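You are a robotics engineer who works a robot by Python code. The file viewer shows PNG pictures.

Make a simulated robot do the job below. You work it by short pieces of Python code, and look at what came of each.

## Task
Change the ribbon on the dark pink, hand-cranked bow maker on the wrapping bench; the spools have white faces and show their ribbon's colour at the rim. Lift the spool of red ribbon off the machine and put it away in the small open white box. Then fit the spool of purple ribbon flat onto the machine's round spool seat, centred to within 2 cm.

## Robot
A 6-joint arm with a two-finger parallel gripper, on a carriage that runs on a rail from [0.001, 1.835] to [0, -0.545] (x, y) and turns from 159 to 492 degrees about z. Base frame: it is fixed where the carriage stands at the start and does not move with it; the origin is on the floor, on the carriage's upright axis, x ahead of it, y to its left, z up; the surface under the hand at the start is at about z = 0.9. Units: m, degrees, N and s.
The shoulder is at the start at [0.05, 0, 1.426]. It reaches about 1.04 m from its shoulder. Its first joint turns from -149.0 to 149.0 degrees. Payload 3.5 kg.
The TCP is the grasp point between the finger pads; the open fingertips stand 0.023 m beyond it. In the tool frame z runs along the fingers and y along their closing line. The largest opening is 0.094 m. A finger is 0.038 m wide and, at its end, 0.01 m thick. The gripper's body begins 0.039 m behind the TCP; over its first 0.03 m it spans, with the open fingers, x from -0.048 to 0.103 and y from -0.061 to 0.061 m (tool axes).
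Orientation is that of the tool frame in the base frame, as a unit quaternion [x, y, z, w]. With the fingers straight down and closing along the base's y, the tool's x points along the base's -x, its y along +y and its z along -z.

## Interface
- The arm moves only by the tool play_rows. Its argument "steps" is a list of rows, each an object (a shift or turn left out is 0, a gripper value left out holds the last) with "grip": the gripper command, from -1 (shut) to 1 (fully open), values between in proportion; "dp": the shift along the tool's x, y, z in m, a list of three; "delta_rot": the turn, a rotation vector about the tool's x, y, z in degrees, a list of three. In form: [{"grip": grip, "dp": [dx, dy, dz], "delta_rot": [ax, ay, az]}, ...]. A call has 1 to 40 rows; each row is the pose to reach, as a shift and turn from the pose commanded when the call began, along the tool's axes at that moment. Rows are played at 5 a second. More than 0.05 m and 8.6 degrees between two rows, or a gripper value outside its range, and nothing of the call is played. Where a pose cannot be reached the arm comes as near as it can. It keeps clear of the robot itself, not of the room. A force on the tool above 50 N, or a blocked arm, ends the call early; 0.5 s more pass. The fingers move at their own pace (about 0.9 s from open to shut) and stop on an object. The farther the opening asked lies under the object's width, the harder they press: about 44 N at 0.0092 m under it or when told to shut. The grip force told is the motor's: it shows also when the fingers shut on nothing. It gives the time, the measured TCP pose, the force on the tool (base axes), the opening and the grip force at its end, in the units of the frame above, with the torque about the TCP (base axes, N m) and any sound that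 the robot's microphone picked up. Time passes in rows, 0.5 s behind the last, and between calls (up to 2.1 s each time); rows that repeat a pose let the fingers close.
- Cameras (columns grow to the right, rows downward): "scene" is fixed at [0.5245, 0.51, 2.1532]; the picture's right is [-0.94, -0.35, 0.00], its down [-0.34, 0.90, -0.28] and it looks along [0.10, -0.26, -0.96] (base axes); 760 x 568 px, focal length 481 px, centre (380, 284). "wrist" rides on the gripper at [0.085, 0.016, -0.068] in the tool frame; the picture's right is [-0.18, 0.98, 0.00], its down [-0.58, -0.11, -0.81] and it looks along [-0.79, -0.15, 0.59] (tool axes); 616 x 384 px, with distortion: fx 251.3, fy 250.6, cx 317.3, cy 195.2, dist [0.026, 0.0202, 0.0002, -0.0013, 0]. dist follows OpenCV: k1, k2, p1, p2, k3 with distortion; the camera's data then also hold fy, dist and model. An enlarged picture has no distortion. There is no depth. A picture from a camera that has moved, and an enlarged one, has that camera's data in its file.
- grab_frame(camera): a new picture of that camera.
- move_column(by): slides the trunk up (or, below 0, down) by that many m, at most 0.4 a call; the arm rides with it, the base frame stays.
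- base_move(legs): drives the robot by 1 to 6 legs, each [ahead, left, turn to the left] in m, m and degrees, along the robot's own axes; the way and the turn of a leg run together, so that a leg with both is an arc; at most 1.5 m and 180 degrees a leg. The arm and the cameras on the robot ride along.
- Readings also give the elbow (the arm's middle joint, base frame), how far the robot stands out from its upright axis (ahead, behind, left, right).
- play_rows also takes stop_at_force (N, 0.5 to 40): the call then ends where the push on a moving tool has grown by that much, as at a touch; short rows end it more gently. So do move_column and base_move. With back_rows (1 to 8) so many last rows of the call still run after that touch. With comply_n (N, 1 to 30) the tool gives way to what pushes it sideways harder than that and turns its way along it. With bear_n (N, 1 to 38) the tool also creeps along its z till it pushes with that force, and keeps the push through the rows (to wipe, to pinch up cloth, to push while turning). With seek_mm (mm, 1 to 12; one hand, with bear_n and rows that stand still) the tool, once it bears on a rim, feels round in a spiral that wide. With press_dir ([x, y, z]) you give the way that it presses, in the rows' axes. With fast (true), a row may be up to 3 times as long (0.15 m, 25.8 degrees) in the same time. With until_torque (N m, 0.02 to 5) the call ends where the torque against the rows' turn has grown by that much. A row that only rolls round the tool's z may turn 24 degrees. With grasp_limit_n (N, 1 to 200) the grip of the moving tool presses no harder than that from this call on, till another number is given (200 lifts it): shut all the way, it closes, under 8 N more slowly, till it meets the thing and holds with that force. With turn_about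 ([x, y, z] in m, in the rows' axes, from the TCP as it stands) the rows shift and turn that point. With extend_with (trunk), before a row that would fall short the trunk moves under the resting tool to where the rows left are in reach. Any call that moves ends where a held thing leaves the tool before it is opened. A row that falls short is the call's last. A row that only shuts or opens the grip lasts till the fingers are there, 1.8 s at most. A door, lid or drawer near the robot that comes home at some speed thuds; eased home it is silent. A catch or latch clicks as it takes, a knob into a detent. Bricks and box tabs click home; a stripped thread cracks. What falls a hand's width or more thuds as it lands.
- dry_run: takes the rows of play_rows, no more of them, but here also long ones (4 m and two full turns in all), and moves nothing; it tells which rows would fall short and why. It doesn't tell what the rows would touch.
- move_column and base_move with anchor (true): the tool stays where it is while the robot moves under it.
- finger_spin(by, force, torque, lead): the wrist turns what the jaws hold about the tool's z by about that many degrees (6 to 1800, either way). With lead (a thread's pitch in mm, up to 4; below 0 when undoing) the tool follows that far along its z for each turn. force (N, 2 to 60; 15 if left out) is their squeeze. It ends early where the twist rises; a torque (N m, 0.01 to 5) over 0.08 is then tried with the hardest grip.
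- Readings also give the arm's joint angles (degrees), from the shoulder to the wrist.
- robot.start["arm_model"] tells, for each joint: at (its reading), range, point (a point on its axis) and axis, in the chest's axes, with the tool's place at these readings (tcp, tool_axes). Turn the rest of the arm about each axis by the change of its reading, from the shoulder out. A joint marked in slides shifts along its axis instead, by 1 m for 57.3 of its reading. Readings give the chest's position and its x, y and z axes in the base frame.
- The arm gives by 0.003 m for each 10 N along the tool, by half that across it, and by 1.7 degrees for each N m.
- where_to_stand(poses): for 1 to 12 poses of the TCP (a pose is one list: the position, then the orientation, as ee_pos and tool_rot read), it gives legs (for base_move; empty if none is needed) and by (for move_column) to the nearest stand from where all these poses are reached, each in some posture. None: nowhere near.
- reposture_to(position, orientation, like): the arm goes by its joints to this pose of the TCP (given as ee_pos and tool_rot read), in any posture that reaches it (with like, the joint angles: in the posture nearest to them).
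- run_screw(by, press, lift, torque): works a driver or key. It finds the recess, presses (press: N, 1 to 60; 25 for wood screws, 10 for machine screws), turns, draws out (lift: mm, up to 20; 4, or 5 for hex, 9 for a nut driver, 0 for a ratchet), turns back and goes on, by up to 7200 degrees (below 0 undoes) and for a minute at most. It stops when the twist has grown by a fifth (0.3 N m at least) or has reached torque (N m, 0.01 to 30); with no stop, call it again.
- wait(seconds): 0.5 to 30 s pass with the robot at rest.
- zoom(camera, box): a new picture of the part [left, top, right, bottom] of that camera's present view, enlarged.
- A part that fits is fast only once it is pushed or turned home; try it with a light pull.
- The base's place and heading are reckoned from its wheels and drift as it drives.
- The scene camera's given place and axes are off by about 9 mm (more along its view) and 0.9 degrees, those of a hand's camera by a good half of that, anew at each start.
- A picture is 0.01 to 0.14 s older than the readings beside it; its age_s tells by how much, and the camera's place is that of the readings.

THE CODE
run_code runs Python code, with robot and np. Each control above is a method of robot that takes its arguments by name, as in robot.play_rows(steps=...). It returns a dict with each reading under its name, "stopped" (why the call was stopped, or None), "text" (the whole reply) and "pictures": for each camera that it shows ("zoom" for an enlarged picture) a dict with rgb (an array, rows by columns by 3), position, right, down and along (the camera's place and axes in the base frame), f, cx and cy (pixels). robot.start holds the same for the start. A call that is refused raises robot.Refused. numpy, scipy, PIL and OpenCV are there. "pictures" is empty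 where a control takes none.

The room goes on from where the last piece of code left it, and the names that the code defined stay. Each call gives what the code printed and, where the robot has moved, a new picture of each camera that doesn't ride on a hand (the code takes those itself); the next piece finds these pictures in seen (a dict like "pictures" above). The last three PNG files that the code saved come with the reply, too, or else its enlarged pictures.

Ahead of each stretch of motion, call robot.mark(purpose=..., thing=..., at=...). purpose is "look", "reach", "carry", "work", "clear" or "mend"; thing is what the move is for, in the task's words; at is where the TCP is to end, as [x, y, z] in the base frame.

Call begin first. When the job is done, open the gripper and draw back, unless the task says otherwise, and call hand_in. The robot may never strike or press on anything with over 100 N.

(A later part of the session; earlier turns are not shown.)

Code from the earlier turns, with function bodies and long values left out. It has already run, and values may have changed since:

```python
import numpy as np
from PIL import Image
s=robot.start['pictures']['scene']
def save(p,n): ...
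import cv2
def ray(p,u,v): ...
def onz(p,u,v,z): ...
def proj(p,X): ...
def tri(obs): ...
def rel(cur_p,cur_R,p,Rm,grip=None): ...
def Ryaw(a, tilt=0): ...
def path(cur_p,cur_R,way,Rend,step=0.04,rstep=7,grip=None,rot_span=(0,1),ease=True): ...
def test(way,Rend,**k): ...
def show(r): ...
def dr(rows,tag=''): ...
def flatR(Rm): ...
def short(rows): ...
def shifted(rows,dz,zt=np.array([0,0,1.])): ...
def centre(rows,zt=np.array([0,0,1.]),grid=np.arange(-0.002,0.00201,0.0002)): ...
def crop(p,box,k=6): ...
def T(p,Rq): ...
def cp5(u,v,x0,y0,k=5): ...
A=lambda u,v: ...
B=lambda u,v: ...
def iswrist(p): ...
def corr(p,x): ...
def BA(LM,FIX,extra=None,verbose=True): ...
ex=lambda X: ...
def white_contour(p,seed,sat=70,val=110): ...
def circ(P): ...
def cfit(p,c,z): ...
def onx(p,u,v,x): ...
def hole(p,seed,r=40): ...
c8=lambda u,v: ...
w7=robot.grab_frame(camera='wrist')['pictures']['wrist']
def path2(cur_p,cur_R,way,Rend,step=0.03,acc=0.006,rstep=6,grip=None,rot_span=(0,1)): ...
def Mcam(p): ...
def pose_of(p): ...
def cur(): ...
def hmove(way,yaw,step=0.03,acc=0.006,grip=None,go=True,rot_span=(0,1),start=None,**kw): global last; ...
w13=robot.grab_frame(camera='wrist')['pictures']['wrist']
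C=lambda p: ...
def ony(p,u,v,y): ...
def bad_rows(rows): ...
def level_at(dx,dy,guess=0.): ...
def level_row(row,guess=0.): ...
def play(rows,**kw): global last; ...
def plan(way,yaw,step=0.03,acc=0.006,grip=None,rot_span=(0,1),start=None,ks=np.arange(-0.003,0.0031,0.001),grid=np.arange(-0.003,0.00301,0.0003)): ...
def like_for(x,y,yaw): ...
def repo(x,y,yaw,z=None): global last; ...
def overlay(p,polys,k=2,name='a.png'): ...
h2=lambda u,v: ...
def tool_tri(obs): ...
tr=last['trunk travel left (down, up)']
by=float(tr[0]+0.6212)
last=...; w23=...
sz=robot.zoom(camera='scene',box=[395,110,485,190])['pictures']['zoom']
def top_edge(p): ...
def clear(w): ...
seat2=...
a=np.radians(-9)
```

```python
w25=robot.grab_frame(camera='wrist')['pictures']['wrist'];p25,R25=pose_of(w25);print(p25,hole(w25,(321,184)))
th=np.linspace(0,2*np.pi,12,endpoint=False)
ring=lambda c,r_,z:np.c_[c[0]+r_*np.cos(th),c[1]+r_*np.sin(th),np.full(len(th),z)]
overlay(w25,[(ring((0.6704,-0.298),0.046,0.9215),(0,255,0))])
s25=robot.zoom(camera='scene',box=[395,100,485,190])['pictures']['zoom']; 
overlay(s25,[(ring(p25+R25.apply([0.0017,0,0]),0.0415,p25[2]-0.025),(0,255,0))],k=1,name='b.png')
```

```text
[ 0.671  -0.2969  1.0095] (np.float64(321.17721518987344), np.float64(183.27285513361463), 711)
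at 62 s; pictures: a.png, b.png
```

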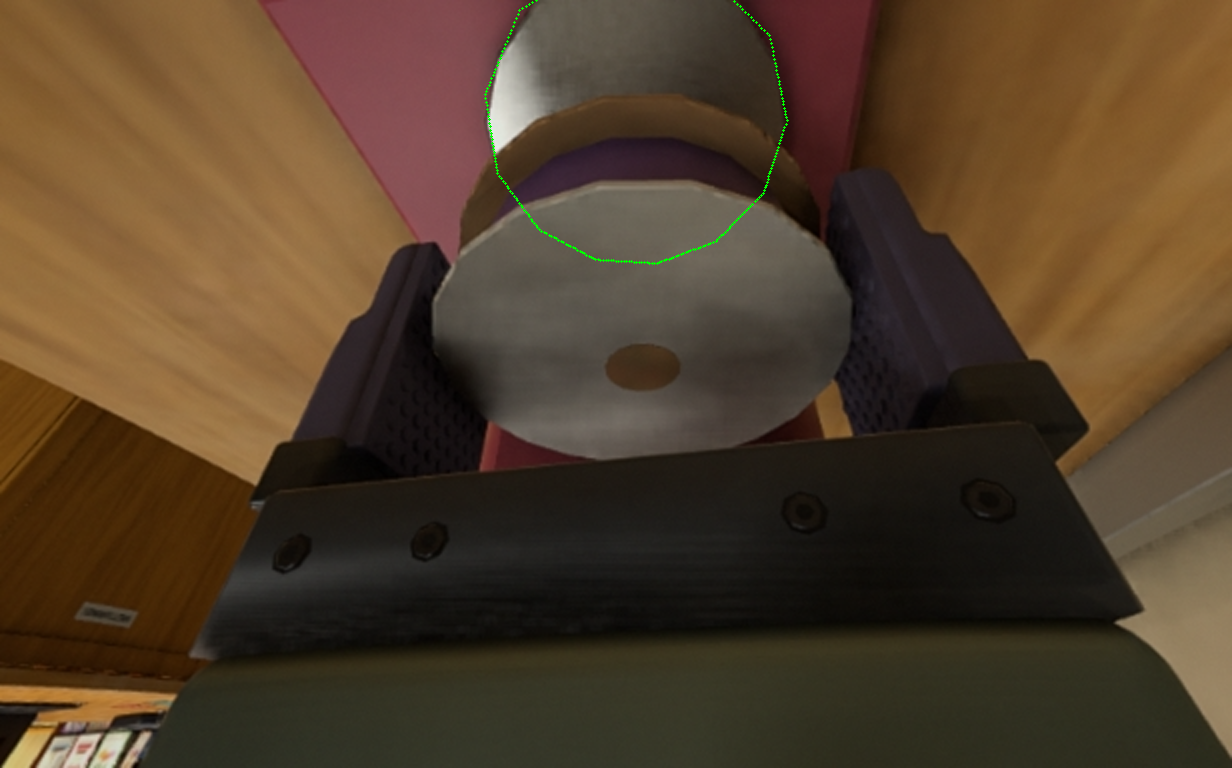

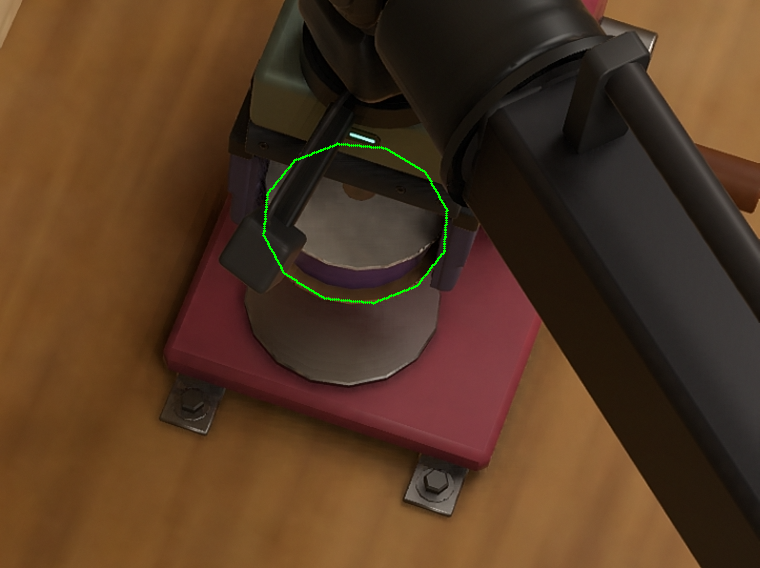

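```python
last=robot.move_column(by=-0.0615,stop_at_force=3); print(last['text'])
w26=robot.grab_frame(camera='wrist')['pictures']['wrist']; save(w26,'a.png');print(hole(w26,(321,184)))
s26=robot.zoom(camera='scene',box=[395,100,485,190])['pictures']['zoom']; save(s26,'b.png')
```

```text
clock: 66.3
ee_pos: [0.6699, -0.2951, 0.9476]
tool_rot: [0.707, 0.708, 0.001, 0.002]
wrist_force: [0.6, 0.1, 3.7]
moment: [-0.03, -0.09, -0.02]
width: 0.0826
gripper_force: 34.3
joint angles: [42.2, 0.0, 12.3, 12.8, 0.1, -89.8, 47.6]
elbow: [0.5941, -0.2326, 1.1189]
trunk travel left (down, up): [-0.645, 0.325]
robot x, y, heading: [-0.0002, 0.2697, -0.1]
stands out: [0.727, 0.287, 1.777, 1.023]
chest position: [-0.0003, 0.2689, 1.1199]
chest axes: [[1.0, -0.0016, 0.0003], [0.0016, 1.0, -0.0002], [-0.0003, 0.0002, 1.0]]
stopped: the force on the tool changed by as much as was asked; the commanded pose is now the measured one
(np.float64(320.93742017879947), np.float64(183.64750957854406), 783)
at 66 s; pictures: scene, a.png, b.png
```

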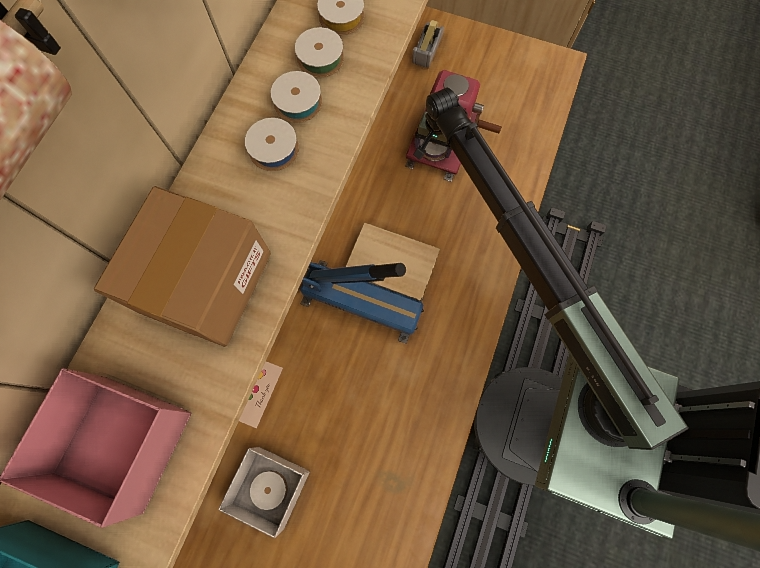

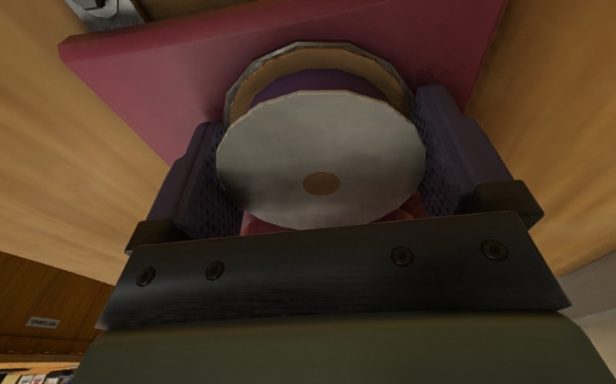

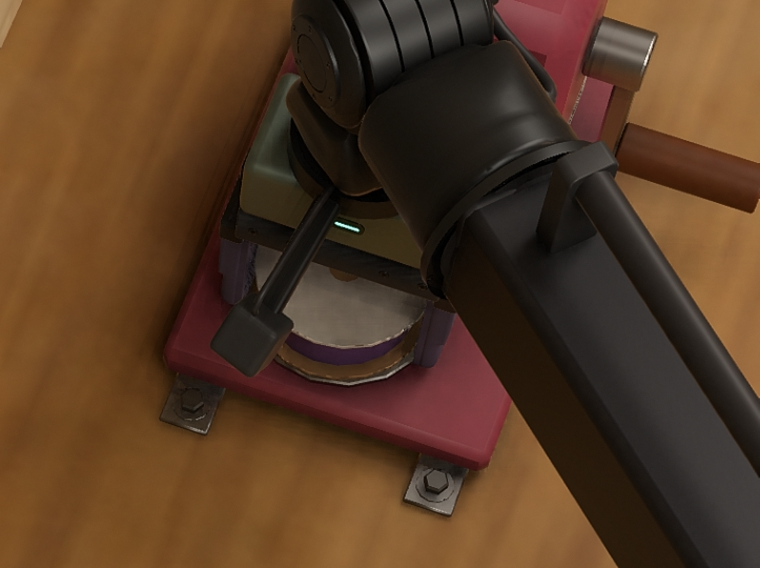

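```python
robot.mark(purpose='clear',thing='spool of purple ribbon',at=[0.52,-0.15,1.06])
play([{'grip':1}])
if last['width']>0.09:
    last=robot.move_column(by=0.115); show(last)
    w27=robot.grab_frame(camera='wrist')['pictures']['wrist']; save(w27,'a.png')
    try: repo(0.52,-0.15,90)
    except robot.Refused as e: print('refused',e)
```

```text
{'stopped': None, 'clock': 67.5, 'ee_pos': [0.6699, -0.2951, 0.9472], 'tool_rot': [0.707, 0.708, 0.001, 0.002], 'wrist_force': [1.2, 0.6, -0.2], 'width': 0.0938, 'gripper_force': 0.0, 'joint angles': [42.2, 0.0, 12.3, 12.8, 0.1, -89.8, 47.6], 'robot x, y, heading': [-0.0002, 0.2697, -0.1]}
[]
{'stopped': None, 'clock': 69.4, 'ee_pos': [0.67, -0.2963, 1.0621], 'tool_rot': [0.707, 0.708, 0.001, 0.002], 'wrist_force': [-0.5, -0.2, -0.3], 'width': 0.0938, 'gripper_force': 0.1, 'joint angles': [42.2, 0.0, 12.3, 12.8, 0.1, -89.8, 47.6], 'robot x, y, heading': [-0.0002, 0.2697, -0.1]}
to 0.52 -0.15 1.0625720483942251 [ 41.8   0.    5.8   7.4   0.  -90.   48.2]
clock: 71.3
ee_pos: [0.52, -0.1488, 1.0631]
tool_rot: [0.707, 0.708, 0.001, 0.002]
wrist_force: [-0.5, 0.5, -0.4]
moment: [0.0, 0.0, 0.01]
width: 0.0938
gripper_force: 0.1
joint angles: [41.6, 0.0, 6.3, 6.8, 0.1, -89.8, 48.2]
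elbow: [0.4455, -0.0829, 1.2347]
trunk travel left (down, up): [-0.76, 0.21]
robot x, y, heading: [-0.0002, 0.2697, -0.1]
stands out: [0.582, 0.287, 1.777, 1.023]
chest position: [-0.0008, 0.2686, 1.2347]
chest axes: [[1.0, -0.0016, 0.0], [0.0016, 1.0, -0.0001], [0.0, 0.0001, 1.0]]
at 71 s; pictures: scene, a.png
```

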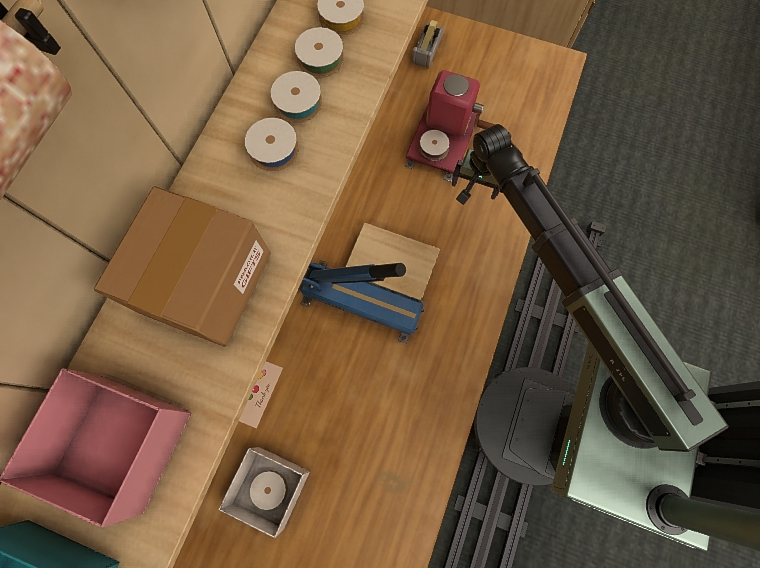

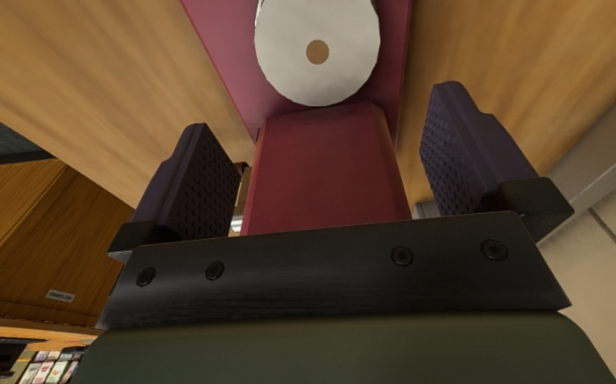

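```python
sf=robot.zoom(camera='scene',box=[395,110,485,190])['pictures']['zoom']; save(sf,'a.png')
wf=robot.grab_frame(camera='wrist')['pictures']['wrist']
try:
    cf=white_contour(sf,(320,200));print('purple',cfit(sf,cf,0.950),'seat',cfit(sz,seat2,0.921)[0])
except Exception as e: print(e)
h=hole(w27,tuple(np.round(proj(C(w27),[0.6705,-0.295,0.95])).astype(int)));print('wrist',onz(C(w27),h[0],h[1],0.95))
save(robot.zoom(camera='scene',box=[210,400,370,550])['pictures']['zoom'],'b.png')
sn=robot.grab_frame(camera='scene')['pictures']['scene']
d=np.abs(cv2.GaussianBlur(np.asarray(sn['rgb']).astype('float32'),(3,3),0)-cv2.GaussianBlur(np.asarray(s['rgb']).astype('float32'),(3,3),0)).max(2)
Image.fromarray(np.vstack([np.repeat(np.clip(d*4,0,255).astype('uint8')[...,None],3,2),np.pad(np.asarray(wf['rgb']).astype('uint8'),((0,0),(0,144),(0,0)))])).save('c.png')
```

```text
purple (array([ 0.6712, -0.2949,  0.0413]), np.float64(0.0014182124184855757)) seat [ 0.6704 -0.2982  0.0455]
wrist [ 0.6715 -0.296   0.95  ]
at 71 s; pictures: a.png, b.png, c.png
```

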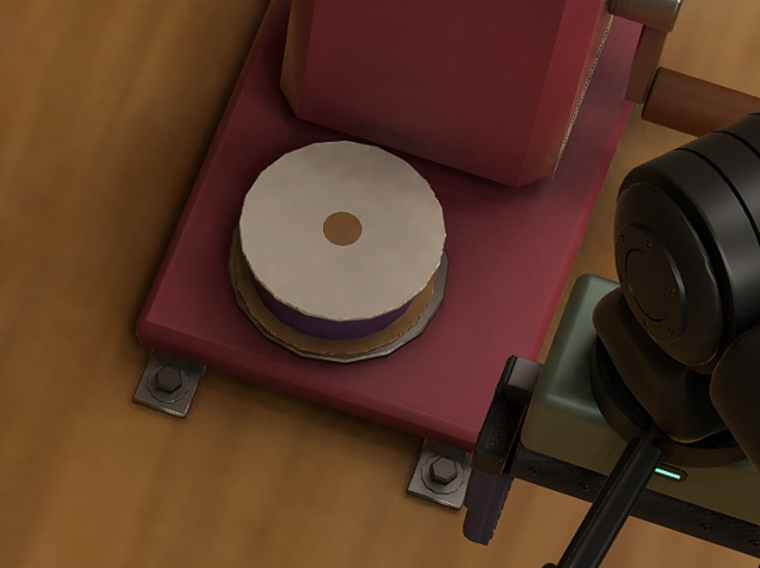

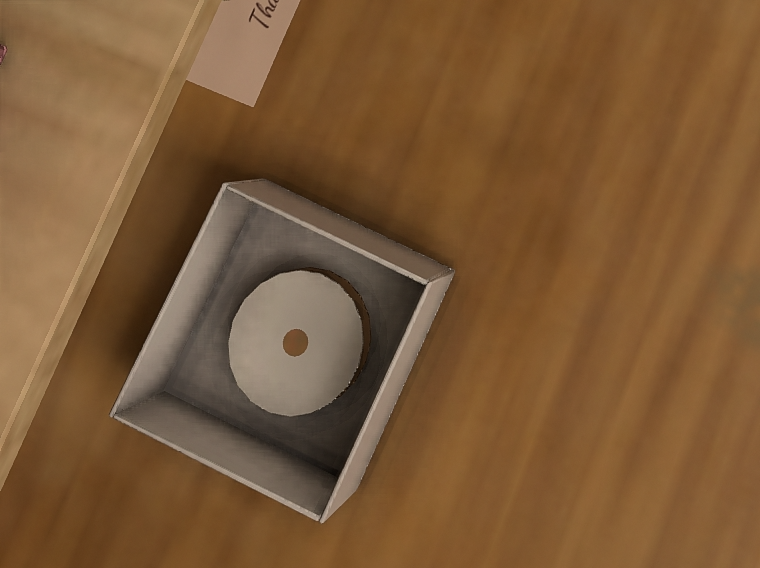

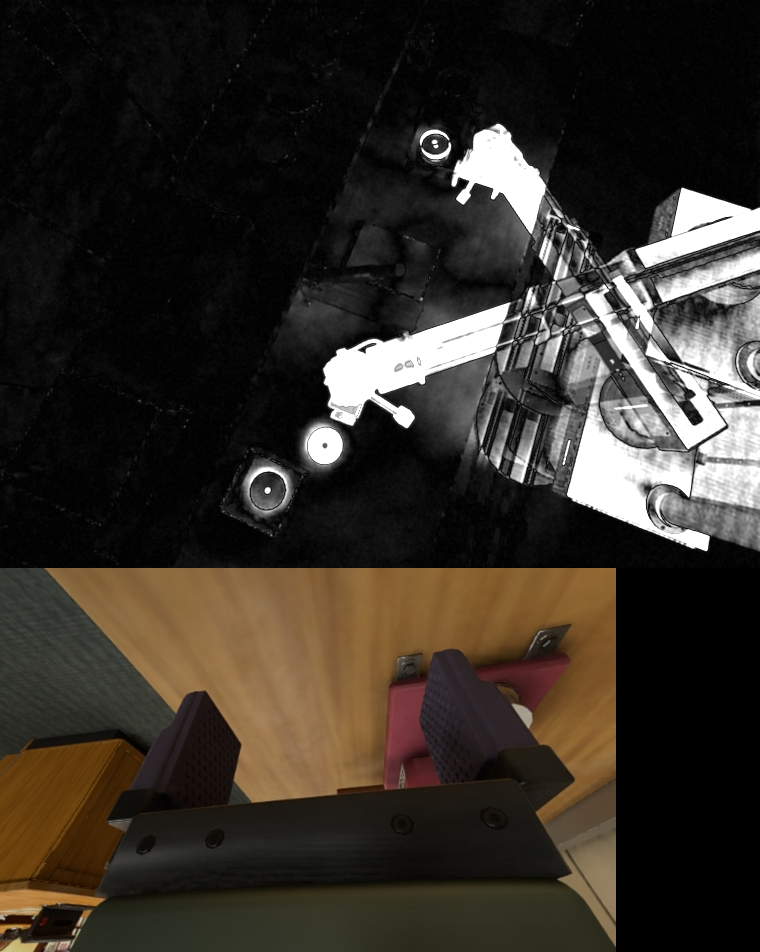

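Request:
hand_in()

```text
Handed in.
```

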